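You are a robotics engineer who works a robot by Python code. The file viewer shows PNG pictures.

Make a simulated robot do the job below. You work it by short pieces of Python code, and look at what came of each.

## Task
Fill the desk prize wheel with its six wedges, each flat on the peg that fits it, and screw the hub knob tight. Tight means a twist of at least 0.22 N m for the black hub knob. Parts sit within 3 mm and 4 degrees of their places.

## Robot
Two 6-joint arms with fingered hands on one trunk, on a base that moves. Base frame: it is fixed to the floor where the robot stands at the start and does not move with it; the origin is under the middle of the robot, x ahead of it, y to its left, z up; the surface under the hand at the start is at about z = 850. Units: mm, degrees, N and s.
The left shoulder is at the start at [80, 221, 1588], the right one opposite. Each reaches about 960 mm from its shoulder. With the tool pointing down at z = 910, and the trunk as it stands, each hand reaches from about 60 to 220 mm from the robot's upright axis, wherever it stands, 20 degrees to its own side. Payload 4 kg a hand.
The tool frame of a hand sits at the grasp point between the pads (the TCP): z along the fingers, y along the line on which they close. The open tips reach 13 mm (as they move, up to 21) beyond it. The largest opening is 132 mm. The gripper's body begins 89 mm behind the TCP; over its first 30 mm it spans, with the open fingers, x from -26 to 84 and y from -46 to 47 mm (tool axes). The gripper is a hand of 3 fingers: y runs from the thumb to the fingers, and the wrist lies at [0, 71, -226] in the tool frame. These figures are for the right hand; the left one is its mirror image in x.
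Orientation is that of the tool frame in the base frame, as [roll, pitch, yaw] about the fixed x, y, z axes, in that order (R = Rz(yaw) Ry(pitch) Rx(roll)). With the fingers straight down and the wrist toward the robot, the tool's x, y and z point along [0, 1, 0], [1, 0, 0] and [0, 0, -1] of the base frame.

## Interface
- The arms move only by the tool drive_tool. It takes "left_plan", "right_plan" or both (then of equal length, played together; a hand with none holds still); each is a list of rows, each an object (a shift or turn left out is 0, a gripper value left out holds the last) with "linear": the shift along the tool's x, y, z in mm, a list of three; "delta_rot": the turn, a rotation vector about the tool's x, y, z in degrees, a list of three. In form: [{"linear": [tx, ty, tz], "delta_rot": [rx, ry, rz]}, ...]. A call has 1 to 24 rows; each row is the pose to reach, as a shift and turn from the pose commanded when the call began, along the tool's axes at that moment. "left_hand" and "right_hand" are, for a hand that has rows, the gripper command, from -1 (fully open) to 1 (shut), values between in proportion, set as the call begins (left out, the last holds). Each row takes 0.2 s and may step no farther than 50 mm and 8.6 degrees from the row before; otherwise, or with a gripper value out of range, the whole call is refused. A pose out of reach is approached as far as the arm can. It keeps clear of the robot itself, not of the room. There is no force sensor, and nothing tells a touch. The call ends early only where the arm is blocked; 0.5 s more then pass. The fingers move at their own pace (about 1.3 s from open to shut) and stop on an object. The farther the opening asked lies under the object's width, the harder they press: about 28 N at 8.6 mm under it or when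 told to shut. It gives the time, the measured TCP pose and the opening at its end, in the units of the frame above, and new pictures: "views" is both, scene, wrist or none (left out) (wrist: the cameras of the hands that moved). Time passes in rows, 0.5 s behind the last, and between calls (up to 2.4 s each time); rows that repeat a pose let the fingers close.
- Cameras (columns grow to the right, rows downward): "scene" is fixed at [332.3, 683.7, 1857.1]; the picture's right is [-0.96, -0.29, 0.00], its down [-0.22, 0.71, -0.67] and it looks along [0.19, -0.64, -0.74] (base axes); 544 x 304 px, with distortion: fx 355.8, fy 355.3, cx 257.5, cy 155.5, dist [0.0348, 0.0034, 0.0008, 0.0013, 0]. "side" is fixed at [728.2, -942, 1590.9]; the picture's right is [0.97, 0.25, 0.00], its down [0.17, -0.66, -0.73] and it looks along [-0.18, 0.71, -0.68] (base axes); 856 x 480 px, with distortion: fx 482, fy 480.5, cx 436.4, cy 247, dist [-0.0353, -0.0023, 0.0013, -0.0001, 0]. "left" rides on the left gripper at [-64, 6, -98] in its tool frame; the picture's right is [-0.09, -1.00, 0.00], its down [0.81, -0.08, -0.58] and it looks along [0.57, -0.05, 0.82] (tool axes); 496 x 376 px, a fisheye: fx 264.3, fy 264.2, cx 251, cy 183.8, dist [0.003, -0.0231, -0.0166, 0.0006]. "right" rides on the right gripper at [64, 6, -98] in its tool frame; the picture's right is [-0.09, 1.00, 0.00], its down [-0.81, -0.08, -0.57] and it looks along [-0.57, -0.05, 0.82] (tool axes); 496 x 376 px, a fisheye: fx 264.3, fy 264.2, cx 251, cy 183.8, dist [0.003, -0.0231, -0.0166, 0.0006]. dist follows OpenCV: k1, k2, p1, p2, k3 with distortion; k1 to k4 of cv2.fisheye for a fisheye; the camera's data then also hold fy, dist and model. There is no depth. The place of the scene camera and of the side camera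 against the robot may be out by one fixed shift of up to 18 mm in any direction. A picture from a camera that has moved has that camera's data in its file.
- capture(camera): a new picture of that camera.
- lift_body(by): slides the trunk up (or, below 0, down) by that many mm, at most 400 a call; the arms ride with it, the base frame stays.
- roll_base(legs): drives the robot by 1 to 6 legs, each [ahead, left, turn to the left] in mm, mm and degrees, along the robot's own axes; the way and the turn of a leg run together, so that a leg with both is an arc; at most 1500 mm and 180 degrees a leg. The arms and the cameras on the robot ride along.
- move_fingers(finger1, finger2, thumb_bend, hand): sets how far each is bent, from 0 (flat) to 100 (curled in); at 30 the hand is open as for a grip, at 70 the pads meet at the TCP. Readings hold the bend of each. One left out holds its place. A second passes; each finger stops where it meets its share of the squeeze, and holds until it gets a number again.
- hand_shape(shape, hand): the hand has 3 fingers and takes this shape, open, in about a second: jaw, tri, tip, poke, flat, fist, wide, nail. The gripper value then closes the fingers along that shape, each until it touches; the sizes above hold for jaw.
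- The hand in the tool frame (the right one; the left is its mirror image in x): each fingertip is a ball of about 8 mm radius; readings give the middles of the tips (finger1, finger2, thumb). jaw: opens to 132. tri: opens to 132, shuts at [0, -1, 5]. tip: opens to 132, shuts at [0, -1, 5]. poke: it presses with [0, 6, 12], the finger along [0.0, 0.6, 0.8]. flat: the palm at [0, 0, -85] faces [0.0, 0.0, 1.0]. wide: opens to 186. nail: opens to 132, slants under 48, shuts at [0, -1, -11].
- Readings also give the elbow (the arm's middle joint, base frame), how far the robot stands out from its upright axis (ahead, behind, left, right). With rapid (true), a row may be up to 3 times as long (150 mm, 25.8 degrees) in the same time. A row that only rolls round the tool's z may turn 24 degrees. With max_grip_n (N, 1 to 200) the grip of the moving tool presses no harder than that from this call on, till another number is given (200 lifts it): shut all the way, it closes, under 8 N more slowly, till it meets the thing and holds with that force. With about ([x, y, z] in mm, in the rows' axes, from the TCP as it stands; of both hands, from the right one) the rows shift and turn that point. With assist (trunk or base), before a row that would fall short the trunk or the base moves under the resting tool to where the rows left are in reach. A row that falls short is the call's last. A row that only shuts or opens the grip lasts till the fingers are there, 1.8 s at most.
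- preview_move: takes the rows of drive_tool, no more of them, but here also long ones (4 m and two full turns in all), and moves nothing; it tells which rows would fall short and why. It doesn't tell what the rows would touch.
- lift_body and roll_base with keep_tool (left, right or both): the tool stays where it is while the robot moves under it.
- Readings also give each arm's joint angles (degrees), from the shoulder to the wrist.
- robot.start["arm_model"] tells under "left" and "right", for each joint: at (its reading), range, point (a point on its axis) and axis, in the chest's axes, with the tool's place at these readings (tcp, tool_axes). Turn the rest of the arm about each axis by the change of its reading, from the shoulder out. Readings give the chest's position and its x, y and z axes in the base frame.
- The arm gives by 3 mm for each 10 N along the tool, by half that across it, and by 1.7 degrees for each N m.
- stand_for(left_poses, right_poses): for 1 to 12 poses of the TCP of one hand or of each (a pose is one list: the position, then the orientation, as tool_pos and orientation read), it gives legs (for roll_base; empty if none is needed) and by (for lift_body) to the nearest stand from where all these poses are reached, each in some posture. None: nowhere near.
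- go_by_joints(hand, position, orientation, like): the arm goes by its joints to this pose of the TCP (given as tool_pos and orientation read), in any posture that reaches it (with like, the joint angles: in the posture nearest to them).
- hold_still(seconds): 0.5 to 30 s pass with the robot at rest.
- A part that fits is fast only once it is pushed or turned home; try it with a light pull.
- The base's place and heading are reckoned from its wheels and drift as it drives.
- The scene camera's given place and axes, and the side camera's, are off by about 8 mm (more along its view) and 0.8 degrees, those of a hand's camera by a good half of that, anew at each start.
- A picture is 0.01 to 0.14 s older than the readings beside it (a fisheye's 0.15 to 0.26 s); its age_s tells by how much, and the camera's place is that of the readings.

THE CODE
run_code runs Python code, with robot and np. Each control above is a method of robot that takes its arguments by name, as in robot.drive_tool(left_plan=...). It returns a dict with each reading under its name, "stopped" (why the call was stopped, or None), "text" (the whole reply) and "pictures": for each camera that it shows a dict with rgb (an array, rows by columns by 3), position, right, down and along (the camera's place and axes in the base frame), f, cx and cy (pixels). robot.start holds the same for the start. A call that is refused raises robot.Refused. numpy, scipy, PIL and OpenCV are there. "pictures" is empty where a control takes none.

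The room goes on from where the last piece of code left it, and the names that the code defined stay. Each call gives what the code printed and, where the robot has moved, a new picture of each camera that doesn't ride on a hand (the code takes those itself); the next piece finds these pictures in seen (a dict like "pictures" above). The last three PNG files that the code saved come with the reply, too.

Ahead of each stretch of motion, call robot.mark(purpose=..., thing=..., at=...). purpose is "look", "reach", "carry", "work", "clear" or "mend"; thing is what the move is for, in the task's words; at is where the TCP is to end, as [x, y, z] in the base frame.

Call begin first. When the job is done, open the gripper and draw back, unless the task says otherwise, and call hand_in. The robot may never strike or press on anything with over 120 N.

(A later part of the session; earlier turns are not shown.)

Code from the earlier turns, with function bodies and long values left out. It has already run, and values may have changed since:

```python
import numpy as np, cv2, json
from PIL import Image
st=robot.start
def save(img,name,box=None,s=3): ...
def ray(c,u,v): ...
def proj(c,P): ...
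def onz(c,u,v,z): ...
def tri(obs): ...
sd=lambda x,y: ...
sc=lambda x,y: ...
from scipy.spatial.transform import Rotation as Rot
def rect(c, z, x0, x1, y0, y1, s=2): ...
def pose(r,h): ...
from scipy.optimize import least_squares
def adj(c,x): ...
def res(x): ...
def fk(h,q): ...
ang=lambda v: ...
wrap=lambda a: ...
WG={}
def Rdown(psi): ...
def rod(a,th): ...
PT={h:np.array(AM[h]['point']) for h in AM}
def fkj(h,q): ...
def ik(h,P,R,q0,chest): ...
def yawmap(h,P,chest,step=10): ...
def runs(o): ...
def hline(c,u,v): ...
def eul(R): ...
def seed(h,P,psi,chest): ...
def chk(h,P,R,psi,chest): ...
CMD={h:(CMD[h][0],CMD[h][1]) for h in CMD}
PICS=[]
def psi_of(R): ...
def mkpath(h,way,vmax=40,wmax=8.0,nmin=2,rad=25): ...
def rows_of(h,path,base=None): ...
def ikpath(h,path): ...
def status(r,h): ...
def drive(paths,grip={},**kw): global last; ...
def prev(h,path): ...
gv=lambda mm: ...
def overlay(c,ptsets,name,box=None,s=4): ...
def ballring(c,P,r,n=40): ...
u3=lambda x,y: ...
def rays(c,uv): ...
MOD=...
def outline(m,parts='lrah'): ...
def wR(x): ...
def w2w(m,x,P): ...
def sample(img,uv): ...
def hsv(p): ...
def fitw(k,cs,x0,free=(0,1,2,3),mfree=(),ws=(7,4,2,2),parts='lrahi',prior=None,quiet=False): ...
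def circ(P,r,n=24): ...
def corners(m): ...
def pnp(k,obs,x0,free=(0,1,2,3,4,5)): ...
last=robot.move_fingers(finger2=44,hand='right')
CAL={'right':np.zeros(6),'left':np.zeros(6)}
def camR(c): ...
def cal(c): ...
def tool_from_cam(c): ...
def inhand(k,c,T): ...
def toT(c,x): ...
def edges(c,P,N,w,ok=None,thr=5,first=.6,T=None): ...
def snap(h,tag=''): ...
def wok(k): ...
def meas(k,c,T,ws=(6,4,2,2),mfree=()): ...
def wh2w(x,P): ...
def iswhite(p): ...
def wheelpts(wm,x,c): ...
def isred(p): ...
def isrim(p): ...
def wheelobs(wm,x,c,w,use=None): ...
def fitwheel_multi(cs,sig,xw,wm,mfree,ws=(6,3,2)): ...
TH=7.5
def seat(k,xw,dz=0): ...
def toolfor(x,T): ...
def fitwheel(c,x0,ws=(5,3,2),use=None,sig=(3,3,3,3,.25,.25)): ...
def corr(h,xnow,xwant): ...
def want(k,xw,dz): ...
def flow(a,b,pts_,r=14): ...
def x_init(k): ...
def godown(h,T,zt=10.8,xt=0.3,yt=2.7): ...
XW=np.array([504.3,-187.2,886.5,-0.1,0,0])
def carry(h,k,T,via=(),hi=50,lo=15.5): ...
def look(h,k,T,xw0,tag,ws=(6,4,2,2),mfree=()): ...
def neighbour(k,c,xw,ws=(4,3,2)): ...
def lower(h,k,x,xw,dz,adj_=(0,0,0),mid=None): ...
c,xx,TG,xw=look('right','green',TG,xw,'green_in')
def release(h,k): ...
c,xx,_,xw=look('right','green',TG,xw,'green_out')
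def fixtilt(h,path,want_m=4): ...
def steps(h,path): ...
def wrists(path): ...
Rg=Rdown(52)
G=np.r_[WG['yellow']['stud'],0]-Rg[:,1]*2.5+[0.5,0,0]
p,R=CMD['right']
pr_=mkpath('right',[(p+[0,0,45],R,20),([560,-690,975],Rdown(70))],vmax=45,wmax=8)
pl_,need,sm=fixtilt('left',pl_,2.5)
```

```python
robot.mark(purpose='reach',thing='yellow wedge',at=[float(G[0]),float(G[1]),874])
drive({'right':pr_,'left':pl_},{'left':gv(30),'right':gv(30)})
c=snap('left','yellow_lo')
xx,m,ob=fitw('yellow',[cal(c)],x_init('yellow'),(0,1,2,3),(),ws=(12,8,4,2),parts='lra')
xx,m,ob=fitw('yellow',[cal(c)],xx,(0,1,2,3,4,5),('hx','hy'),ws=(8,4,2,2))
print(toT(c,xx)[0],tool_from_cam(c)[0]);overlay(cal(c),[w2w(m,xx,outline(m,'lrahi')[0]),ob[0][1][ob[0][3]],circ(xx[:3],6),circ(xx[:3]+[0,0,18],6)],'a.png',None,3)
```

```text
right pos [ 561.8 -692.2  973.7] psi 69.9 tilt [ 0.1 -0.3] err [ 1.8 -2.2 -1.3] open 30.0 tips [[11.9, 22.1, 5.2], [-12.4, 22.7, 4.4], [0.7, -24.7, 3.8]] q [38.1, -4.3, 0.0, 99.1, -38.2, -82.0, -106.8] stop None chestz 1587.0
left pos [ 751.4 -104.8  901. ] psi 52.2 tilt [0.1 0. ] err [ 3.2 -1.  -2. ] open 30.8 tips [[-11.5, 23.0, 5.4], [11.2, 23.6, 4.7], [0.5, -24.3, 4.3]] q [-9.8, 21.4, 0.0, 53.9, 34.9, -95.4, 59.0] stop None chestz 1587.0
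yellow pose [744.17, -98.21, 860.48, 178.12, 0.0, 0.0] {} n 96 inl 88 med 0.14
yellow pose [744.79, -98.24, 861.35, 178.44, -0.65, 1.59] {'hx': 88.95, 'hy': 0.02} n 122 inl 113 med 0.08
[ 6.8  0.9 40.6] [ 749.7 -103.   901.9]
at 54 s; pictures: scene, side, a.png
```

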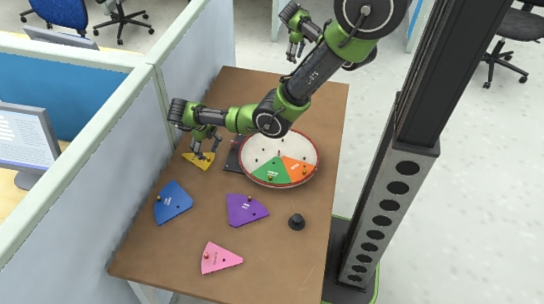

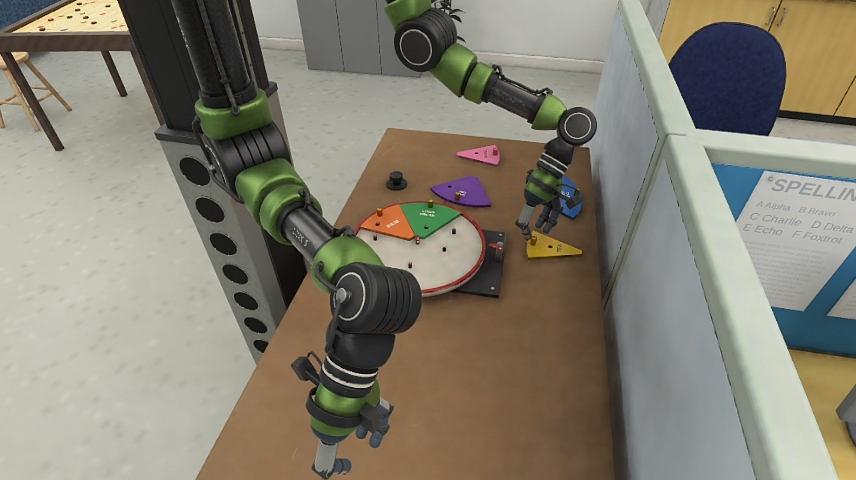

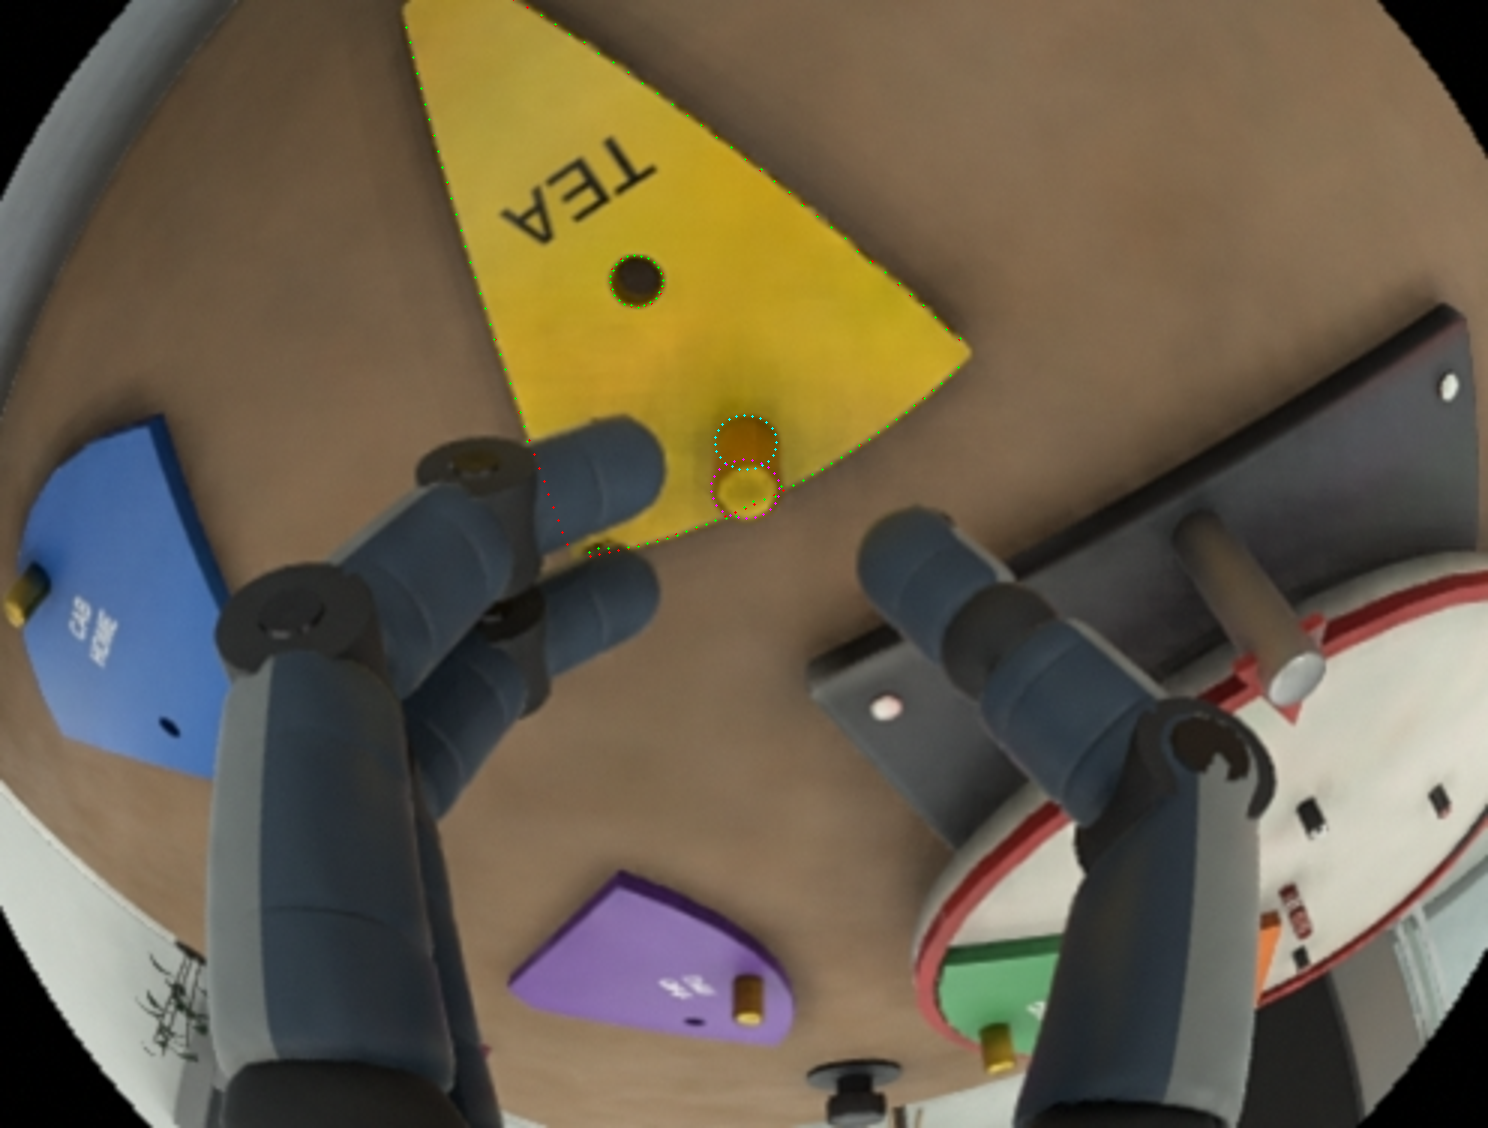

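```python
byt={c_['tag']:c_ for c_ in PICS}
def mirror(img): 
    return cv2.warpAffine(img,np.array([[-1,0,502.],[0,1,0]]),(496,376))
A=byt['green_lo']['rgb'];B=mirror(c['rgb']);A0=st['pictures']['right']['rgb'];B0=mirror(st['pictures']['left']['rgb'])
def gam(i): return (255*(i/255.)**.6).astype(np.uint8)
def tile(img,u,v,r=24,s=6):
    t=cv2.resize(gam(img[v-r:v+r,u-r:u+r]),None,fx=s,fy=s,interpolation=cv2.INTER_CUBIC)
    return t
F=[(A,B,357,142),(A,B,426,194),(A,B,305,143),(A,B,305,188),(A,B,202,174),(A,B,92,238),(A0,B0,435,148),(A0,B0,460,203),(A0,B0,104,183),(A0,B0,70,247)]
def ncc(a,b,u,v,r=16):
    g=lambda i:cv2.GaussianBlur(np.linalg.norm(np.stack([cv2.Sobel(gam(i).astype(np.float32),-1,1,0),cv2.Sobel(gam(i).astype(np.float32),-1,0,1)]),axis=0).sum(2)**.5,(0,0),1.0)
    ga,gb=g(a),g(b);t=ga[v-r:v+r+1,u-r:u+r+1];u0,v0=max(u-r-14,0),v-r-4
    m=cv2.matchTemplate(gb[v0:v+r+22,u0:min(u+r+15,496)],t,cv2.TM_CCOEFF_NORMED);j,i=np.unravel_index(m.argmax(),m.shape)
    sp=lambda y:0 if len(y)<3 else .5*(y[0]-y[2])/(y[0]-2*y[1]+y[2])
    return np.array([u0+i+r+sp(m[j,max(i-1,0):i+2])-u,v0+j+r+sp(m[max(j-1,0):j+2,i])-v]),m.max()
D=[];top=[];bot=[]
for a,b,u,v in F:
    d,s=ncc(a,b,u,v);D.append(d);print(u,v,d,round(s,2))
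    top.append(tile(a,u,v));bot.append(tile(cv2.warpAffine(b,np.array([[1,0,-d[0]],[0,1,-d[1]]]),(496,376),flags=cv2.INTER_CUBIC),u,v))
Image.fromarray(np.vstack([np.hstack(top[:5]),np.hstack(bot[:5]),np.hstack(top[5:]),np.hstack(bot[5:])])).save('a.png')
```

```text
357 142 [-12.1  11.9] 0.83
426 194 [-2.7 -4. ] 0.29
305 143 [-8.5 11.8] 0.74
305 188 [-7.6  8.7] 0.73
202 174 [-2. 12.] 0.92
92 238 [8.9 9.4] 0.68
435 148 [-14.    8.8] 0.71
460 203 [-4.5 -4. ] 0.49
104 183 [ 3.  12.1] 0.94
70 247 [9.9 9.1] 0.93
at 54 s; pictures: a.png
```

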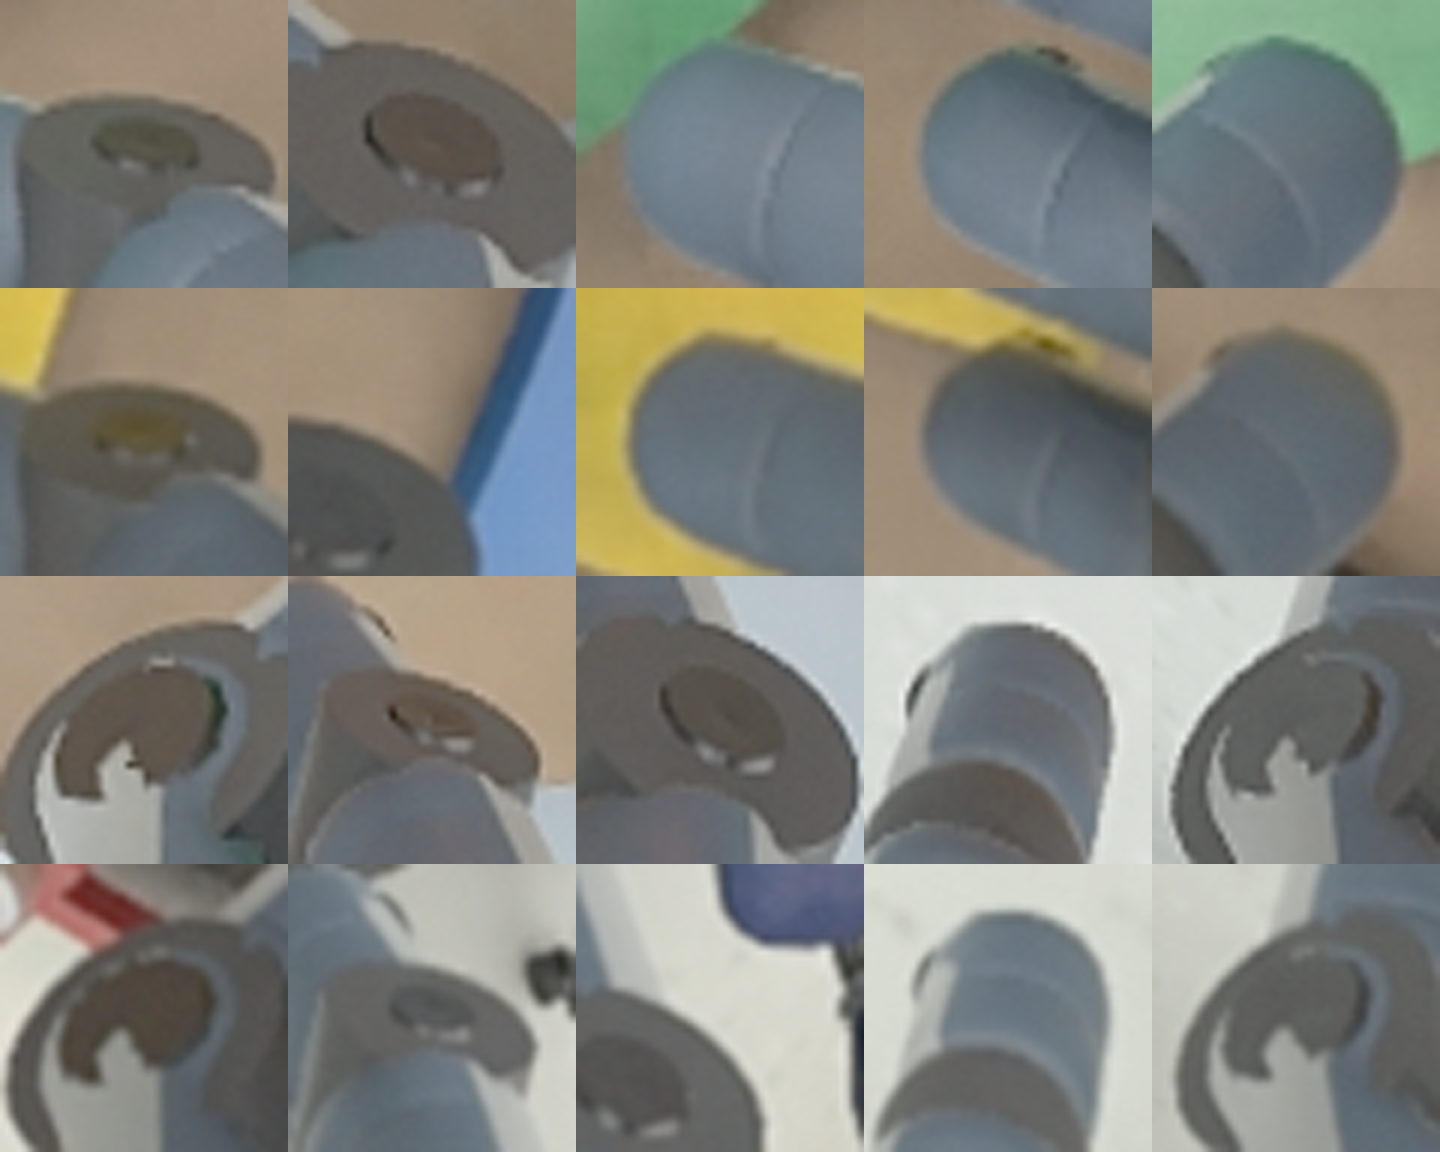

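```python
def toolcam(h,x):
    s=1 if h=='right' else -1
    Cn=np.array([[-0.0933,0.9956*s,0.0],[-0.8152*s,-0.0758,-0.5743],[-0.5717*s,-0.0546,0.8187]])
    c_=dict(byt['green_lo']);c_.update(position=np.array([63.8*s,5.9,-97.7]),right=Cn[0],down=Cn[1],along=Cn[2]);return adj(c_,x)
cr=toolcam('right',CAL['right']);xpl=[21.7,23,12.2,-12.2,0,11,21.7,23,0,11];D[1]=np.array([-20.5,10.5]);use=[0,1,2,3,4,5,6,8,9]
P3=[]
for (a,b,u,v),xp in zip(F,xpl):
    o,d=ray(cr,u,v);P3.append(o+d*(xp-o[0])/d[0])
P3=np.array(P3);print(P3)
UL=np.array([[502-(f[2]+d[0]),f[3]+d[1]] for f,d in zip(F,D)]);PL3=P3*[-1,1,1]
Rc=camR(c);tilt=np.array([-0.65,1.59,0])
def f(x):
    r=((proj(toolcam('left',x),PL3)-UL)[use]/np.array([.6,1.5,.6,.6,.6,1,1,.8,1])[:,None]).ravel()
    return np.r_[r,((Rc@x[3:])+tilt)[:2]/.25,x[3:]/1.,x[:3]/6]
s=least_squares(f,np.zeros(6));print(s.x.round(2).tolist(),s.fun.round(1));CAL['left']=s.x
xx,m,ob=fitw('yellow',[cal(c)],xx+[3,-3,3,0,.6,-1.5],(0,1,2,3,4,5),('hx','hy'),ws=(10,6,4,2,2));print(toT(c,xx)[0])
for k in('purple','blue'): fitw(k,[cal(c)],x_init(k),(0,1,3),(),ws=(6,4,2,2),parts='lrah');print(x_init(k))
xw,_=fitwheel(c,XW)
```

```text
[[ 21.7  37.3 -19.9]
 [ 23.   46.4 -52.1]
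 [ 12.2  22.3  -0.1]
 [-12.2  22.9   1.5]
 [  0.  -23.6   0.9]
 [ 11.  -50.6 -49.2]
 [ 21.7  67.4 -26. ]
 [ 23.   55.6 -57.3]
 [  0.  -77.    0.3]
 [ 11.  -58.3 -53.7]]
[-4.1, -0.23, -4.84, -1.05, -0.96, -0.19] [ 0.2  0.6 -1.3 -1.4 -0.2  0.1 -0.4 -0.3 -0.5 -1.1  0.   0.9  2.   0.5  1.  -0.5  0.   1.  -1.6  0.8 -1.  -1.  -0.2 -0.7 -0.  -0.8]
yellow pose [751.16, -100.53, 864.95, 178.63, -0.41, 0.19] {'hx': 88.95, 'hy': 0.02} n 122 inl 113 med 0.08
[ 0.4  3.  37. ]
purple pose [551.86, 25.63, 863.0, -102.74, 0.0, 0.0] {} n 135 inl 83 med 0.34
[ 548.8   23.4  863.  -101.8    0.     0. ]
blue pose [842.81, 116.81, 863.0, 11.18, 0.0, 0.0] {} n 68 inl 49 med 0.27
[840.6 112.6 863.   11.7   0.    0. ]
wheel [505.01, -184.36, 882.49, -0.36, 0.11, -0.74] {np.str_('blue'): (17, 0.49), np.str_('pink'): (18, 0.14), np.str_('purple'): (13, 0.19), np.str_('rf'): (17, 0.28), np.str_('ri'): (26, 0.14), np.str_('ro'): (18, 0.09), np.str_('screw'): (17, 0.57)}
at 54 s; pictures: none, as the robot has not moved
```

```python
MOD['yellow'].update(hx=88.95,hy=0.02)
def grab(h,k,T,at,zt=11.0):
    s=1 if h=='right' else -1
    godown(h,T,zt)
    drive({h:[CMD[h]]*2},{h:gv(2.5)},max_grip_n=10);print(last[h+'_bend'])
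    c=snap(h,k+'_grip');x,T,_,_=meas(k,c,(np.array([.3*s,2.7,9.5]),T[1]))
    robot.mark(purpose='carry',thing=k+' wedge',at=at)
    p,R=CMD[h];drive({h:mkpath(h,[(p+[0,0,20],R)],vmax=10)});print(last[h+'_bend'])
    c=snap(h,k+'_lift');x,T,m,ob=meas(k,c,T,ws=(10,6,4,2,2))
    overlay(cal(c),[w2w(m,x,outline(m)[0])],'a.png',None,3)
    return c,x,T
c,xx,TG=grab('left','yellow',toT(c,xx),[605,-110,903])
```

```text
left pos [ 749.  -103.5  876.3] psi 52.2 tilt [0.1 0. ] err [ 1.2 -0.4 -0.7] open 30.8 tips [[-11.5, 23.0, 5.4], [11.2, 23.6, 4.7], [0.5, -24.3, 4.3]] q [-9.7, 23.7, 0.0, 45.6, 34.7, -90.5, 55.6] stop None chestz 1587.0
left pos [ 748.6 -103.4  875.9] psi 52.3 tilt [0.1 0. ] err [ 0.8 -0.3 -1.1] open 2.7 tips [[-11.9, 6.8, 4.9], [11.6, 8.8, 5.6], [0.1, -8.6, 2.3]] q [-9.7, 23.6, 0.0, 45.6, 34.7, -90.4, 55.6] stop None chestz 1587.0
[70.0, 70.0, 69.0]
yellow pose [752.42, -100.64, 864.43, 177.76, -0.99, 0.13] {} n 97 inl 94 med 0.10
  in tool [-1.37, 3.46, 10.59] yaw in tool -35.50 slope along mid (deg, + = apex low) 0.09, across 1.00
left pos [ 748.3 -103.6  896.5] psi 52.3 tilt [0.1 0. ] err [ 0.5 -0.5 -0.5] open 2.7 tips [[-11.9, 6.8, 4.9], [11.6, 8.8, 5.6], [0.5, -8.0, 3.0]] q [-9.7, 21.4, 0.0, 52.9, 34.8, -94.6, 58.4] stop None chestz 1587.0
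[71.0, 70.0, 69.0]
yellow pose [750.81, -100.54, 886.68, 181.71, -5.7, 6.79] {} n 98 inl 77 med 0.19
  in tool [-1.7, 2.85, 8.97] yaw in tool -39.11 slope along mid (deg, + = apex low) 6.93, across 5.47
at 58 s; pictures: scene, side, a.png
```

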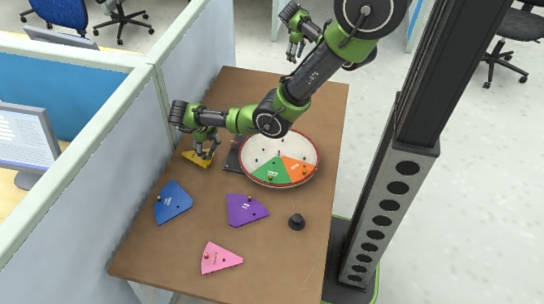

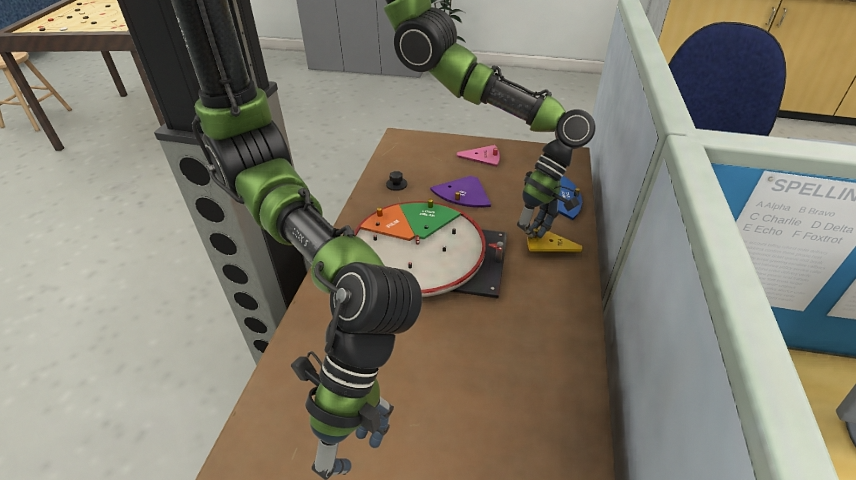

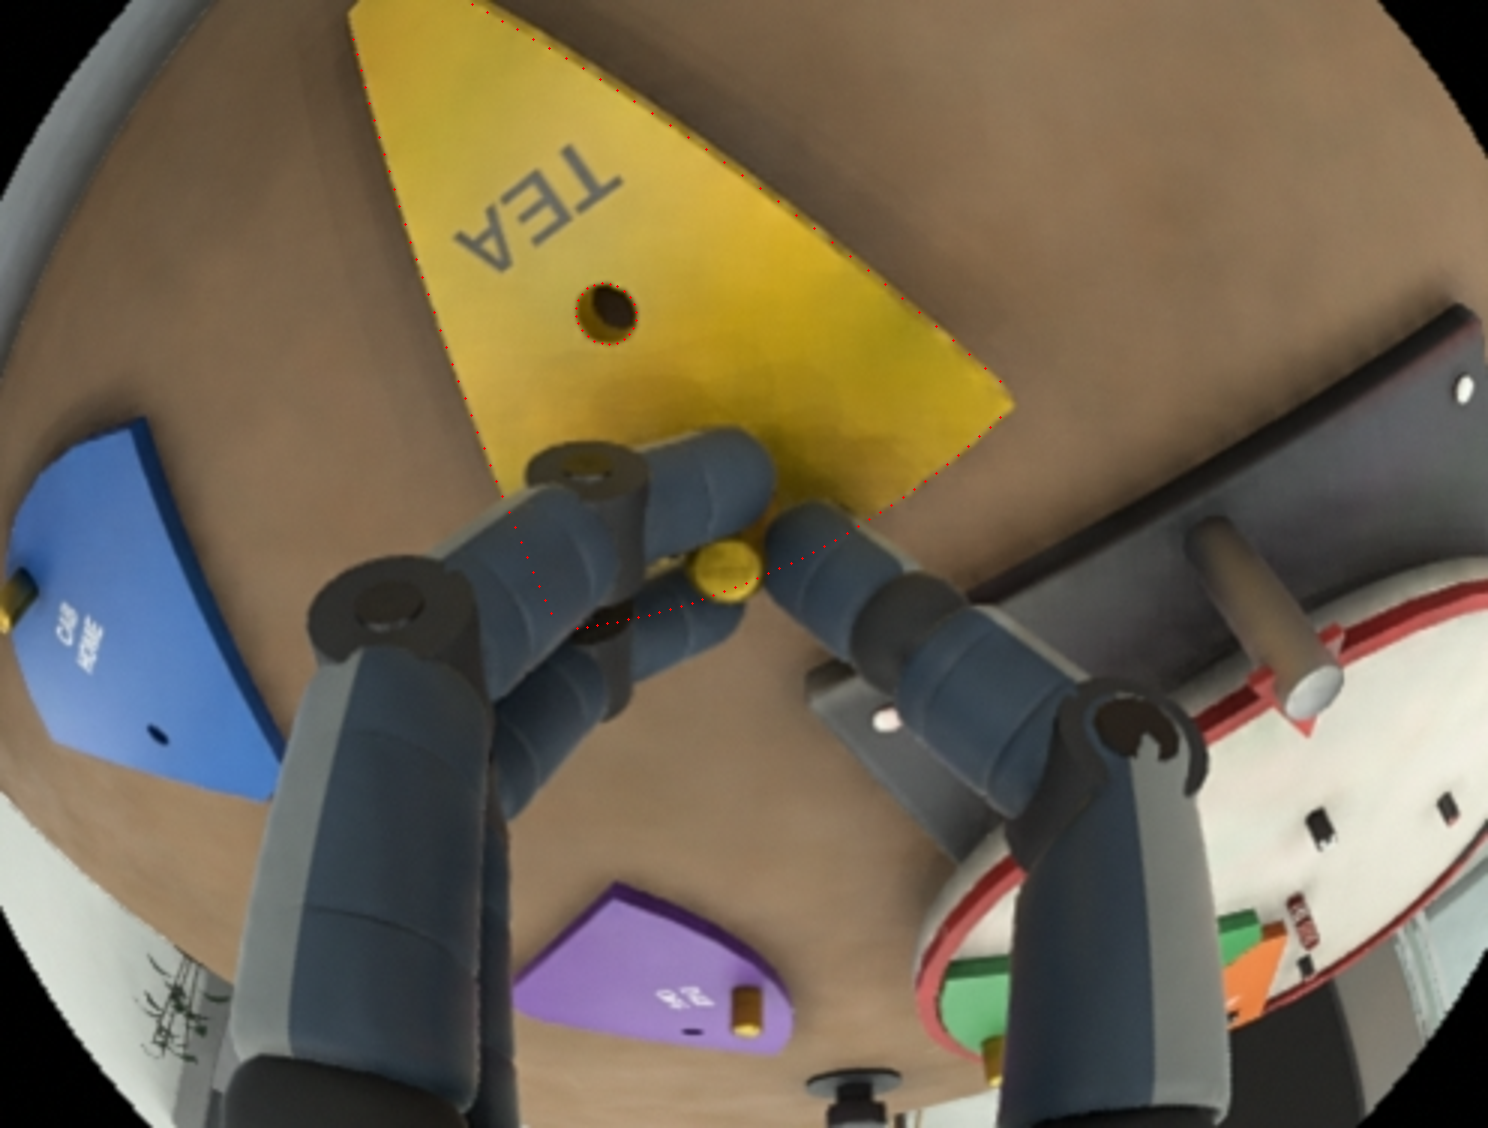

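```python
CAL['left'][0]+=1.0
import inspect
def fitw(k,cs,x0,free=(0,1,2,3),mfree=(),ws=(7,4,2,2),parts='lrahi',prior=None,quiet=False):
    m=dict(MOD[k]);x=np.array(x0,float);free=list(free)
    for w in ws:
        P,N,L=outline(m,parts);obs=[]
        for c in cs:
            Pw=w2w(m,x,P);Nw=N@wR(x).T
            E,n,V=edges(c,Pw,Nw,w,wok(k))
            # where the side wall faces the camera: a thin wall merges with the top edge, so use its lower edge
            wall=((proj(c,Pw-TH*wR(x)[:,2])-proj(c,Pw))*n).sum(1)
            low=(wall>0)&(L!='h')
            if low.any():
                E2,n2,V2=edges(c,Pw[low],Nw[low],w,wok(k),first=.25,thr=3.5);E[low]=E2;V[low]=V2
                V&=~(low&(wall>.7)&(wall<3.0))
            obs.append((c,E,n,V))
        def f(v,raw=False):
            xx=x.copy();xx[free]=v[:len(free)];mm=dict(m);mm.update(zip(mfree,v[len(free):]))
            Pw=w2w(mm,xx,outline(mm,parts)[0]);r=[((proj(c,Pw)-E)*n).sum(1)[V] for c,E,n,V in obs]
            if prior is not None and not raw: r.append(((xx-prior[0])/prior[1])[free])
            return np.concatenate(r)
        s=least_squares(f,np.r_[x[free],[m[a] for a in mfree]],loss='cauchy',f_scale=max(.3,w/6))
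        x[free]=s.x[:len(free)];m.update(zip(mfree,s.x[len(free):]))
    r=f(s.x,True)
    if not quiet: print(k,'pose',x.round(2).tolist(),{a:round(float(m[a]),2) for a in mfree},'n',len(r),'inl',(abs(r)<.6).sum(),'med %.2f'%np.median(abs(r)))
    return x,m,obs
xx,TG,m,ob=meas('yellow',c,TG,ws=(4,3,2,2))
overlay(cal(c),[w2w(m,xx,outline(m)[0]),ob[0][1][ob[0][3]],circ(xx[:3]+18*wR(xx)[:,2],6)],'a.png',(100,0,360,220),6)
ch=np.array(last['chest position'])
for dz in(0,15,40):
    p,R=toolfor(seat('yellow',XW,dz),TG);print(dz,p,psi_of(R),np.degrees(R[:2,2]),chk('left',p,R,psi_of(R),ch))
```

```text
yellow pose [749.98, -99.8, 886.49, -178.45, -5.78, 6.57] {} n 69 inl 65 med 0.09
  in tool [-0.59, 2.93, 9.15] yaw in tool -38.95 slope along mid (deg, + = apex low) 6.70, across 5.57
0 [ 605.3 -106.4  902.6] -91.70693284513811 [-1.9 -8.5] (array([ -30.5,   -3. ,    0. ,   86.6,  -26.9, -100.2,  -62.8]), np.float64(0.21027009851752473), np.float64(14.796351669836213), np.float64(-66.24942019088625))
15 [ 605.3 -106.4  917.6] -91.70693284513811 [-1.9 -8.5] (array([ -30.5,   -3.4,    0. ,   89.6,  -27.2, -102.5,  -64. ]), np.float64(0.21611651298119652), np.float64(12.507329089627376), np.float64(-66.24942019088625))
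40 [ 605.3 -106.4  942.6] -91.70693284513811 [-1.9 -8.5] (array([ -30.5,   -3.9,    0. ,   94.4,  -27.7, -106.2,  -66. ]), np.float64(0.00021592689514776442), np.float64(8.78412235329428), np.float64(-66.24942019088625))
at 58 s; pictures: a.png
```

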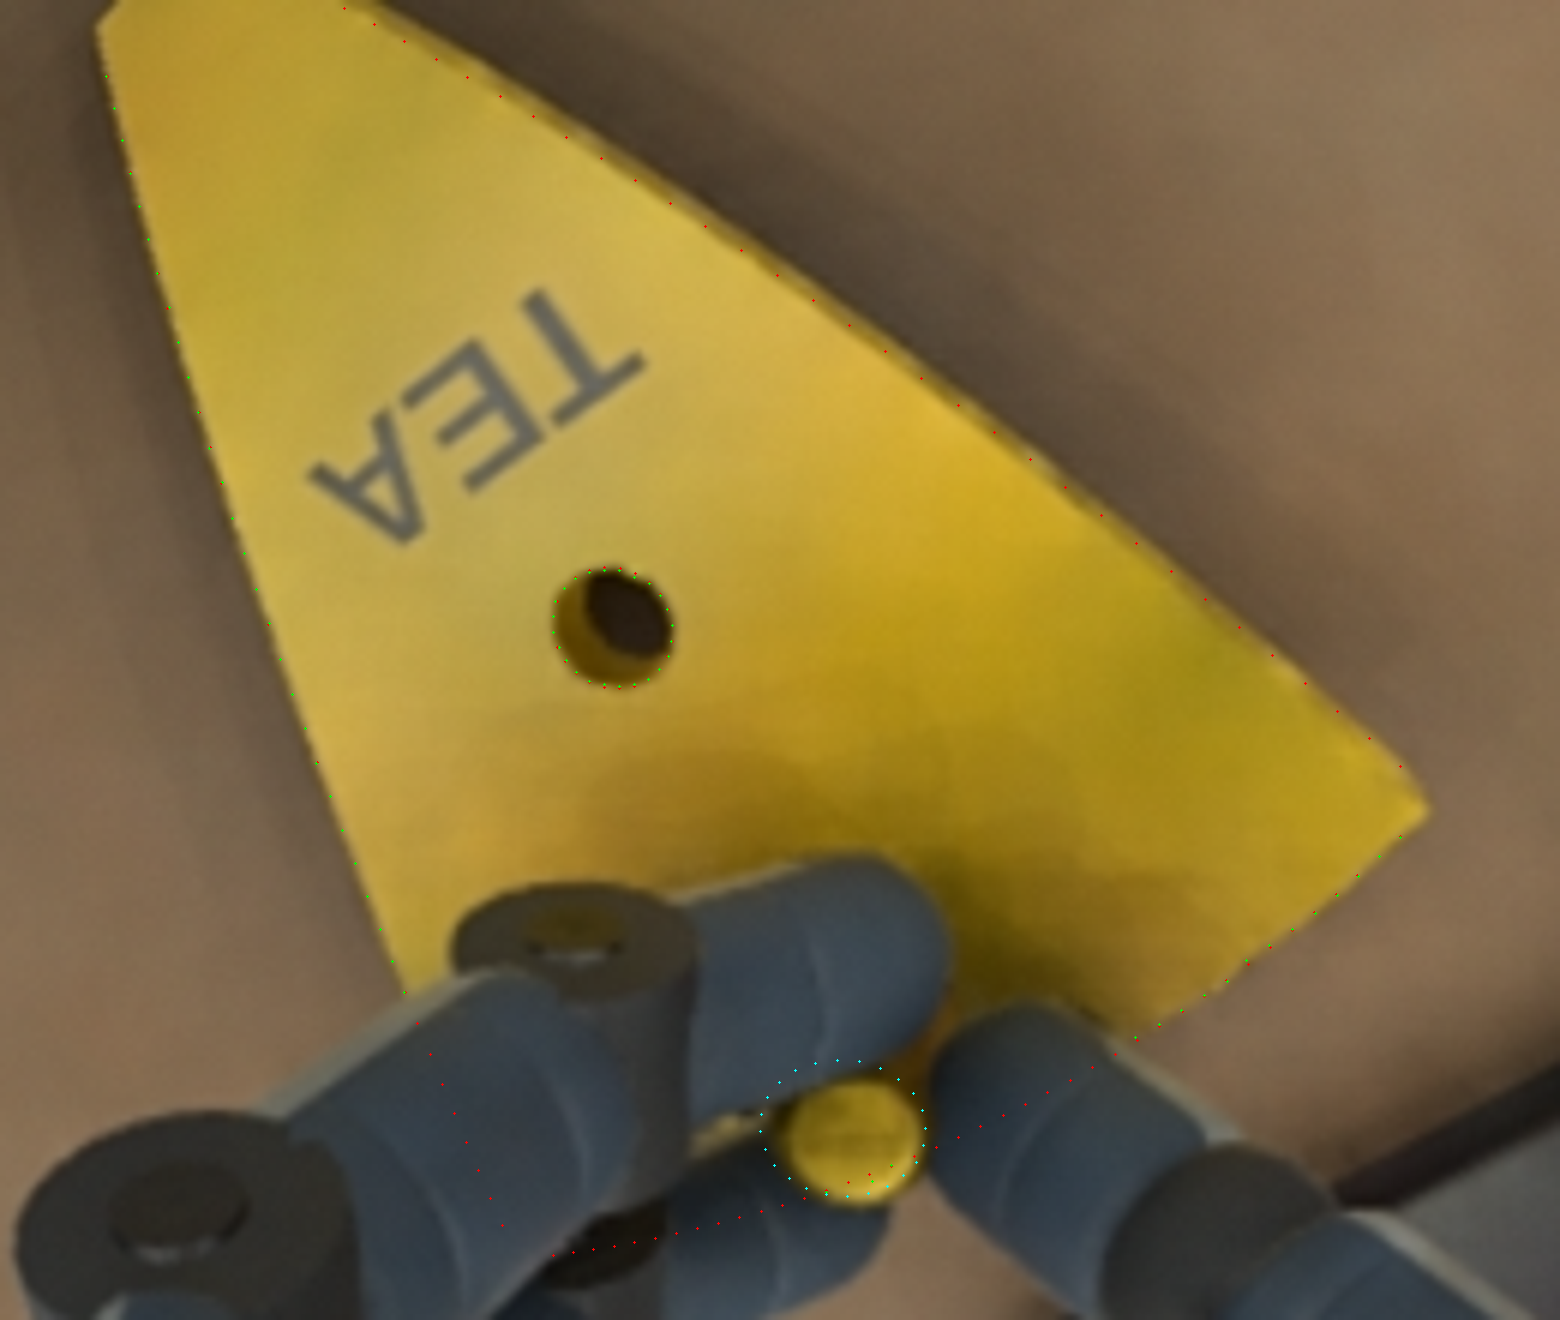

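```python
def lowest(k,T,path):
    m=MOD[k];cs_=np.array([v for n,v in corners(m).items() if n!='st'])-[m['sx'],0,TH]
    return np.array([(p+(T[0]+cs_@T[1].T)@R.T)[:,2].min() for p,R in path])
p,R=CMD['left']
pa,Ra=toolfor(seat('yellow',XW,48),TG);pb,Rb=toolfor(seat('yellow',XW,15.5),TG)
lev=lambda yaw:wR([0,0,0,yaw,0,0])@TG[1].T
path=mkpath('left',[(np.r_[p[:2],950],lev(172),20),([735,-104,952],lev(110)),(pa,Ra),(pb,Rb,15)],vmax=35,wmax=6.8)
path,need,sm=fixtilt('left',path,3);print(len(path),steps('left',path))
print(np.c_[ikpath('left',path)[:,[2,4,6,7]],need,sm,[q[0] for q in path],lowest('yellow',TG,path),wrists(path)[:,0]])
print(prev('left',path))
```

```text
27 (np.float64(18.49070439434943), np.float64(6.939682921272645))
[[  54.6  -95.7    0.1   19.3    0.     0.   747.8 -103.1  903.4  875.3  789.2]
 [  61.9  -99.     0.    16.     0.     0.   747.8 -103.1  921.5  898.2  782.3]
 [  68.5 -101.9    0.    13.1    0.     0.2  747.7 -103.1  940.   921.8  773.9]
 [  71.9 -104.5    0.    10.5    0.     0.8  747.  -103.2  949.8  933.6  768.6]
 [  72.3 -106.6    0.     8.4    0.     1.5  745.7 -103.3  950.3  934.2  767.2]
 [  73.4 -108.     0.     7.     0.     3.   744.4 -103.4  950.5  934.1  762.7]
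 [  74.5 -109.2    0.     5.8    0.     4.5  743.  -103.5  950.7  933.8  757.8]
 [  75.7 -110.     0.     5.     3.     6.   741.7 -103.6  951.   933.2  752.5]
 [  76.9 -110.5    0.     4.5    6.     7.5  740.3 -103.6  951.2  932.5  746.8]
 [  77.7 -111.     0.     4.     8.     8.4  738.9 -103.7  951.4  931.8  742.8]
 [  78.5 -111.2    0.     3.8    9.     9.3  737.6 -103.8  951.6  931.   738.3]
 [  79.2 -111.3    0.     3.7   10.    10.   736.2 -103.9  951.8  930.2  734.3]
 [  79.9 -111.7    0.     3.3   10.    10.   732.5 -104.   951.9  929.8  730.1]
 [  81.9 -112.     0.     3.    10.    10.   722.  -104.2  951.9  929.3  718.7]
 [  84.  -112.     0.     3.    10.    10.   710.5 -104.4  951.7  928.8  705.9]
 [  86.3 -111.6    0.     3.4   10.    10.   698.3 -104.7  951.6  928.4  691.9]
 [  87.9 -111.5    0.     3.5    9.     9.3  686.8 -104.9  951.5  928.5  680.9]
 [  89.3 -111.4    0.     3.6    8.     8.4  675.3 -105.1  951.4  929.   670.5]
 [  90.8 -110.9    0.     4.1    7.     7.5  663.2 -105.3  951.2  929.5  658.9]
 [  92.2 -110.2    0.     4.8    5.     6.5  651.7 -105.5  951.1  930.1  647.8]
 [  93.4 -109.4    0.     5.6    3.     5.3  639.6 -105.7  951.   931.   636.9]
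 [  94.4 -108.7    0.     6.3    0.     3.8  628.  -105.9  950.8  932.   627.3]
 [  95.6 -107.6    0.     7.4    0.     2.5  616.5 -106.1  950.7  932.7  616.6]
 [  95.9 -106.1    0.     8.9    0.     1.5  607.2 -106.3  947.3  929.8  607.6]
 [  93.6 -104.6    0.2   10.4    0.     0.8  605.3 -106.4  935.5  918.7  607.9]
 [  90.7 -103.     0.3   12.     0.     0.2  605.3 -106.4  922.3  906.   609.9]
 [  89.7 -102.5    0.    12.5    0.     0.   605.3 -106.4  918.1  902.   610.7]]
every row is in reach
left fingertips at the last pose, as now bent (base frame): [[595.0, -114.0, 943.0], [619.0, -117.0, 943.0], [608.0, -99.0, 942.0]]
at 58 s; pictures: scene, side
```

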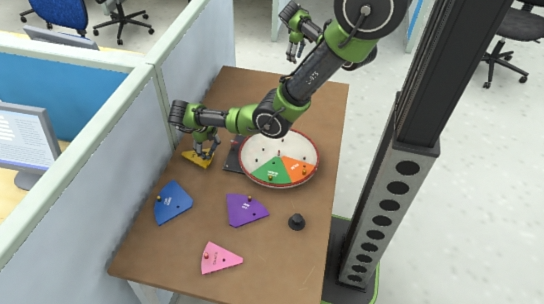

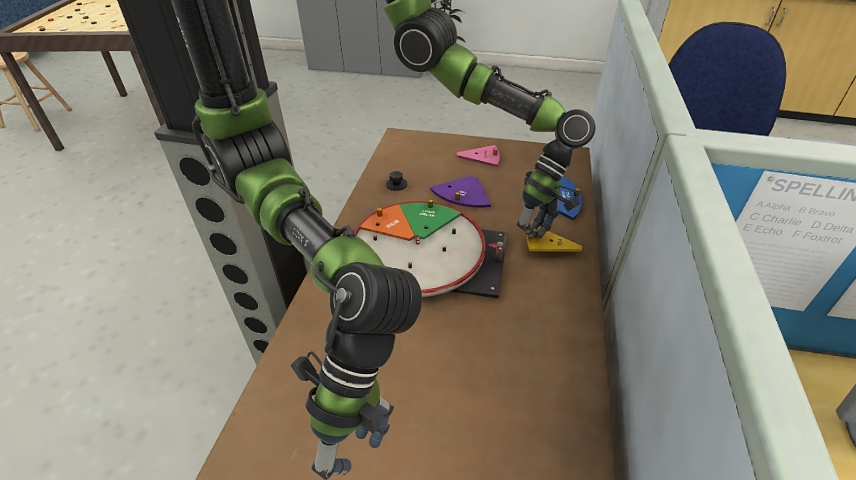

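```python
drive({'left':mkpath('left',[(np.r_[p[:2],950],lev(176),20)])})
c=snap('left','yellow_up');xx,TG,m,ob=meas('yellow',c,TG,ws=(6,4,2,2));print(last['left_bend'])
```

```text
left pos [ 748.1 -103.1  948.4] psi 46.9 tilt [6.9 5.4] err [ 0.3  0.  -1.6] open 2.8 tips [[-11.9, 7.2, 4.6], [11.6, 8.8, 5.6], [0.5, -8.0, 3.0]] q [-13.3, 15.0, 0.0, 72.9, 28.1, -102.0, 62.2] stop None chestz 1587.0
yellow pose [750.63, -98.69, 939.05, 174.68, -1.25, -1.06] {} n 82 inl 76 med 0.11
  in tool [-0.04, 3.45, 10.35] yaw in tool -37.67 slope along mid (deg, + = apex low) -1.17, across 1.15
[71.0, 70.0, 69.0]
at 60 s; pictures: scene, side
```

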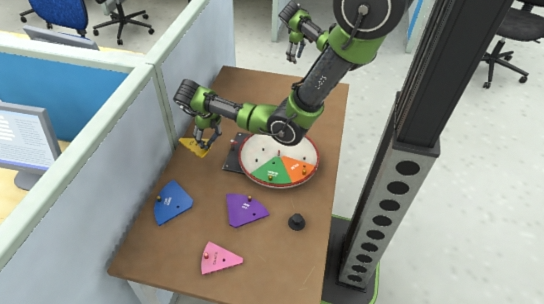

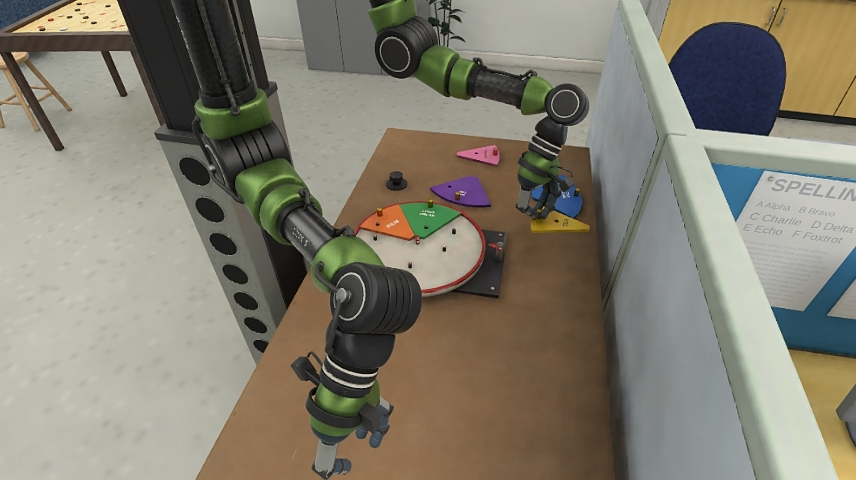

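```python
pa,Ra=toolfor(seat('yellow',XW,48),TG);pb,Rb=toolfor(seat('yellow',XW,17),TG)
path=mkpath('left',[([735,-104,953],lev(110)),(pa,Ra),(pb,Rb,15)],vmax=35,wmax=7.3)
path,need,sm=fixtilt('left',path,3);o=ikpath('left',path);print(len(path),steps('left',path),o[:,-2].max(),o[:,-1].min(),sm,lowest('yellow',TG,path))
path=path+[(pb,Rb)]
assert steps('left',path)[1]<8.5 and o[:,-1].min()>2
drive({'left':path})
c,xx,TG,xw=look('left','yellow',TG,XW,'yellow_hov');neighbour('green',c,xw);neighbour('orange',c,xw)
```

```text
23 (np.float64(13.138095238094706), np.float64(7.441660351273699)) 0.278999244601473 3.1640716889501164 [ 0.5  1.3  2.5  3.8  5.3  6.8  8.4  9.   9.3 10.  10.  10.  10.   9.3  7.5  6.5  5.3  3.8  2.5  1.5  0.8  0.2  0. ] [931.5 932.  932.7 933.7 933.4 932.7 931.7 931.1 930.6 929.8 929.3 928.8 928.4 928.6 929.7 930.2 931.1 932.1 932.9 930.6 920.2 907.5 903.5]
left pos [ 605.1 -106.2  919.2] psi -90.4 tilt [ 0.2 -8.8] err [ 0.7 -0.6 -1.5] open 2.8 tips [[-11.9, 7.2, 4.6], [11.6, 8.8, 5.6], [0.5, -8.0, 3.0]] q [-30.9, -4.7, 0.0, 91.7, -27.3, -102.2, -61.6] stop None chestz 1587.3
yellow pose [604.96, -110.41, 910.81, 37.59, 1.35, -0.66] {} n 99 inl 95 med 0.11
  in tool [-0.11, 3.49, 10.35] yaw in tool -37.55 slope along mid (deg, + = apex low) 1.34, across 0.67
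wheel [502.76, -185.91, 888.05, 0.51, -0.26, 0.39] {np.str_('blue'): (14, 0.17), np.str_('pink'): (3, 0.74), np.str_('rf'): (15, 0.36), np.str_('ro'): (32, 0.27)}
off seat: stud [2.99, -2.17, 15.98] hole [2.8, -1.92, 14.78] yaw -0.47 tilt [1.61, -1.05]
  placed green n 46 radial 0.02  lateral(ccw) inner -0.02 outer 2.24  yaw 1.06
  placed orange n 0 radial 0.00  lateral(ccw) inner 0.00 outer 0.00  yaw 0.00
at 65 s; pictures: scene, side, a.png, b.png
```

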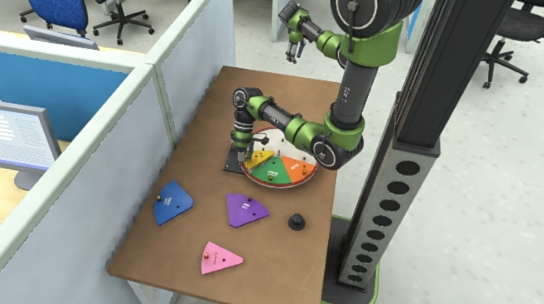

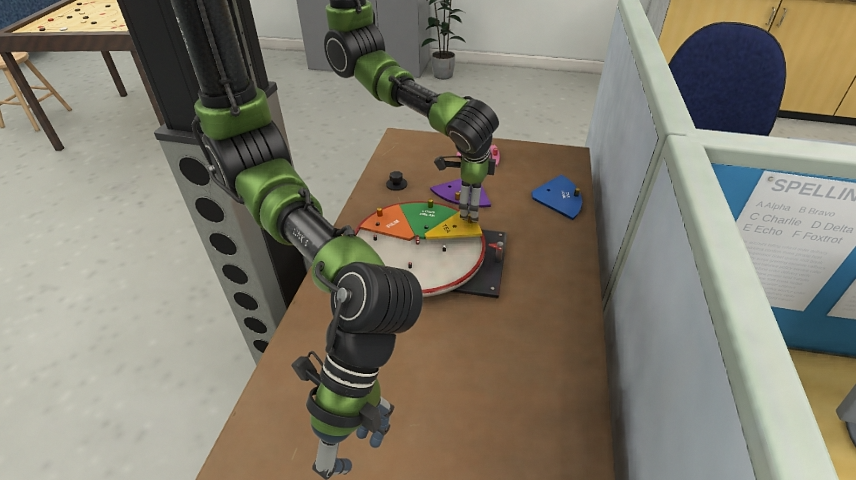

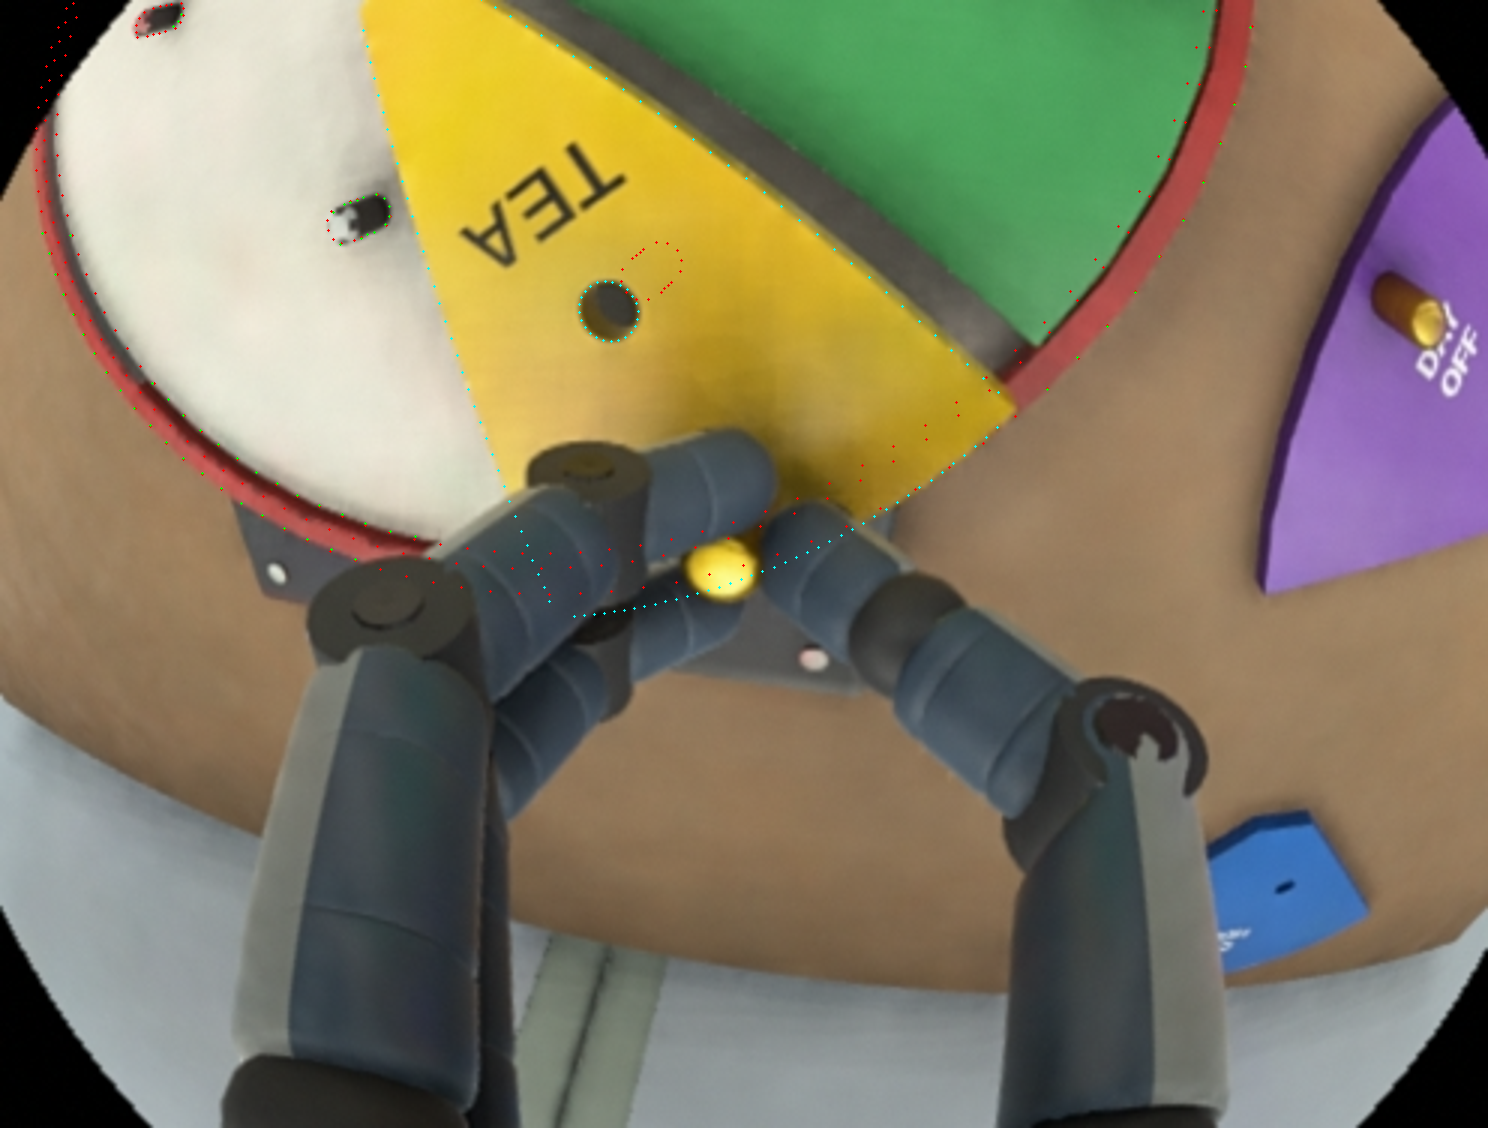

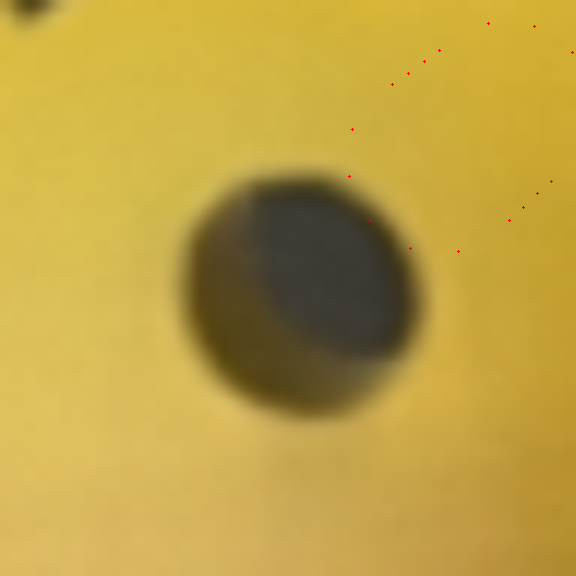

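```python
lower('left','yellow',xx,xw,13.5)
c,xx,TG,xw=look('left','yellow',TG,xw,'yellow_hov2');neighbour('green',c,xw)
```

```text
left pos [ 602.7 -102.8  918. ] psi -89.8 tilt [ -0.4 -10.1] err [ 1.2  0.3 -0.1] open 2.8 tips [[-11.9, 7.2, 4.6], [11.6, 8.8, 5.6], [0.5, -8.0, 3.0]] q [-29.6, -5.3, 0.0, 92.0, -25.9, -101.5, -62.2] stop None chestz 1587.3
yellow pose [602.34, -108.3, 908.09, 38.18, -0.09, 0.19] {} n 99 inl 95 med 0.09
  in tool [-0.1, 3.49, 10.39] yaw in tool -37.56 slope along mid (deg, + = apex low) -0.21, across 0.05
wheel [503.09, -186.09, 889.59, 0.45, -0.55, 0.68] {np.str_('blue'): (15, 0.11), np.str_('pink'): (4, 0.3), np.str_('rf'): (15, 0.18), np.str_('ro'): (34, 0.14)}
off seat: stud [-0.03, 0.21, 12.34] hole [0.03, 0.11, 11.9] yaw 0.18 tilt [0.46, -0.48]
  placed green n 21 radial -0.03  lateral(ccw) inner 0.10 outer 2.15  yaw 0.96
at 66 s; pictures: scene, side, a.png, b.png
```

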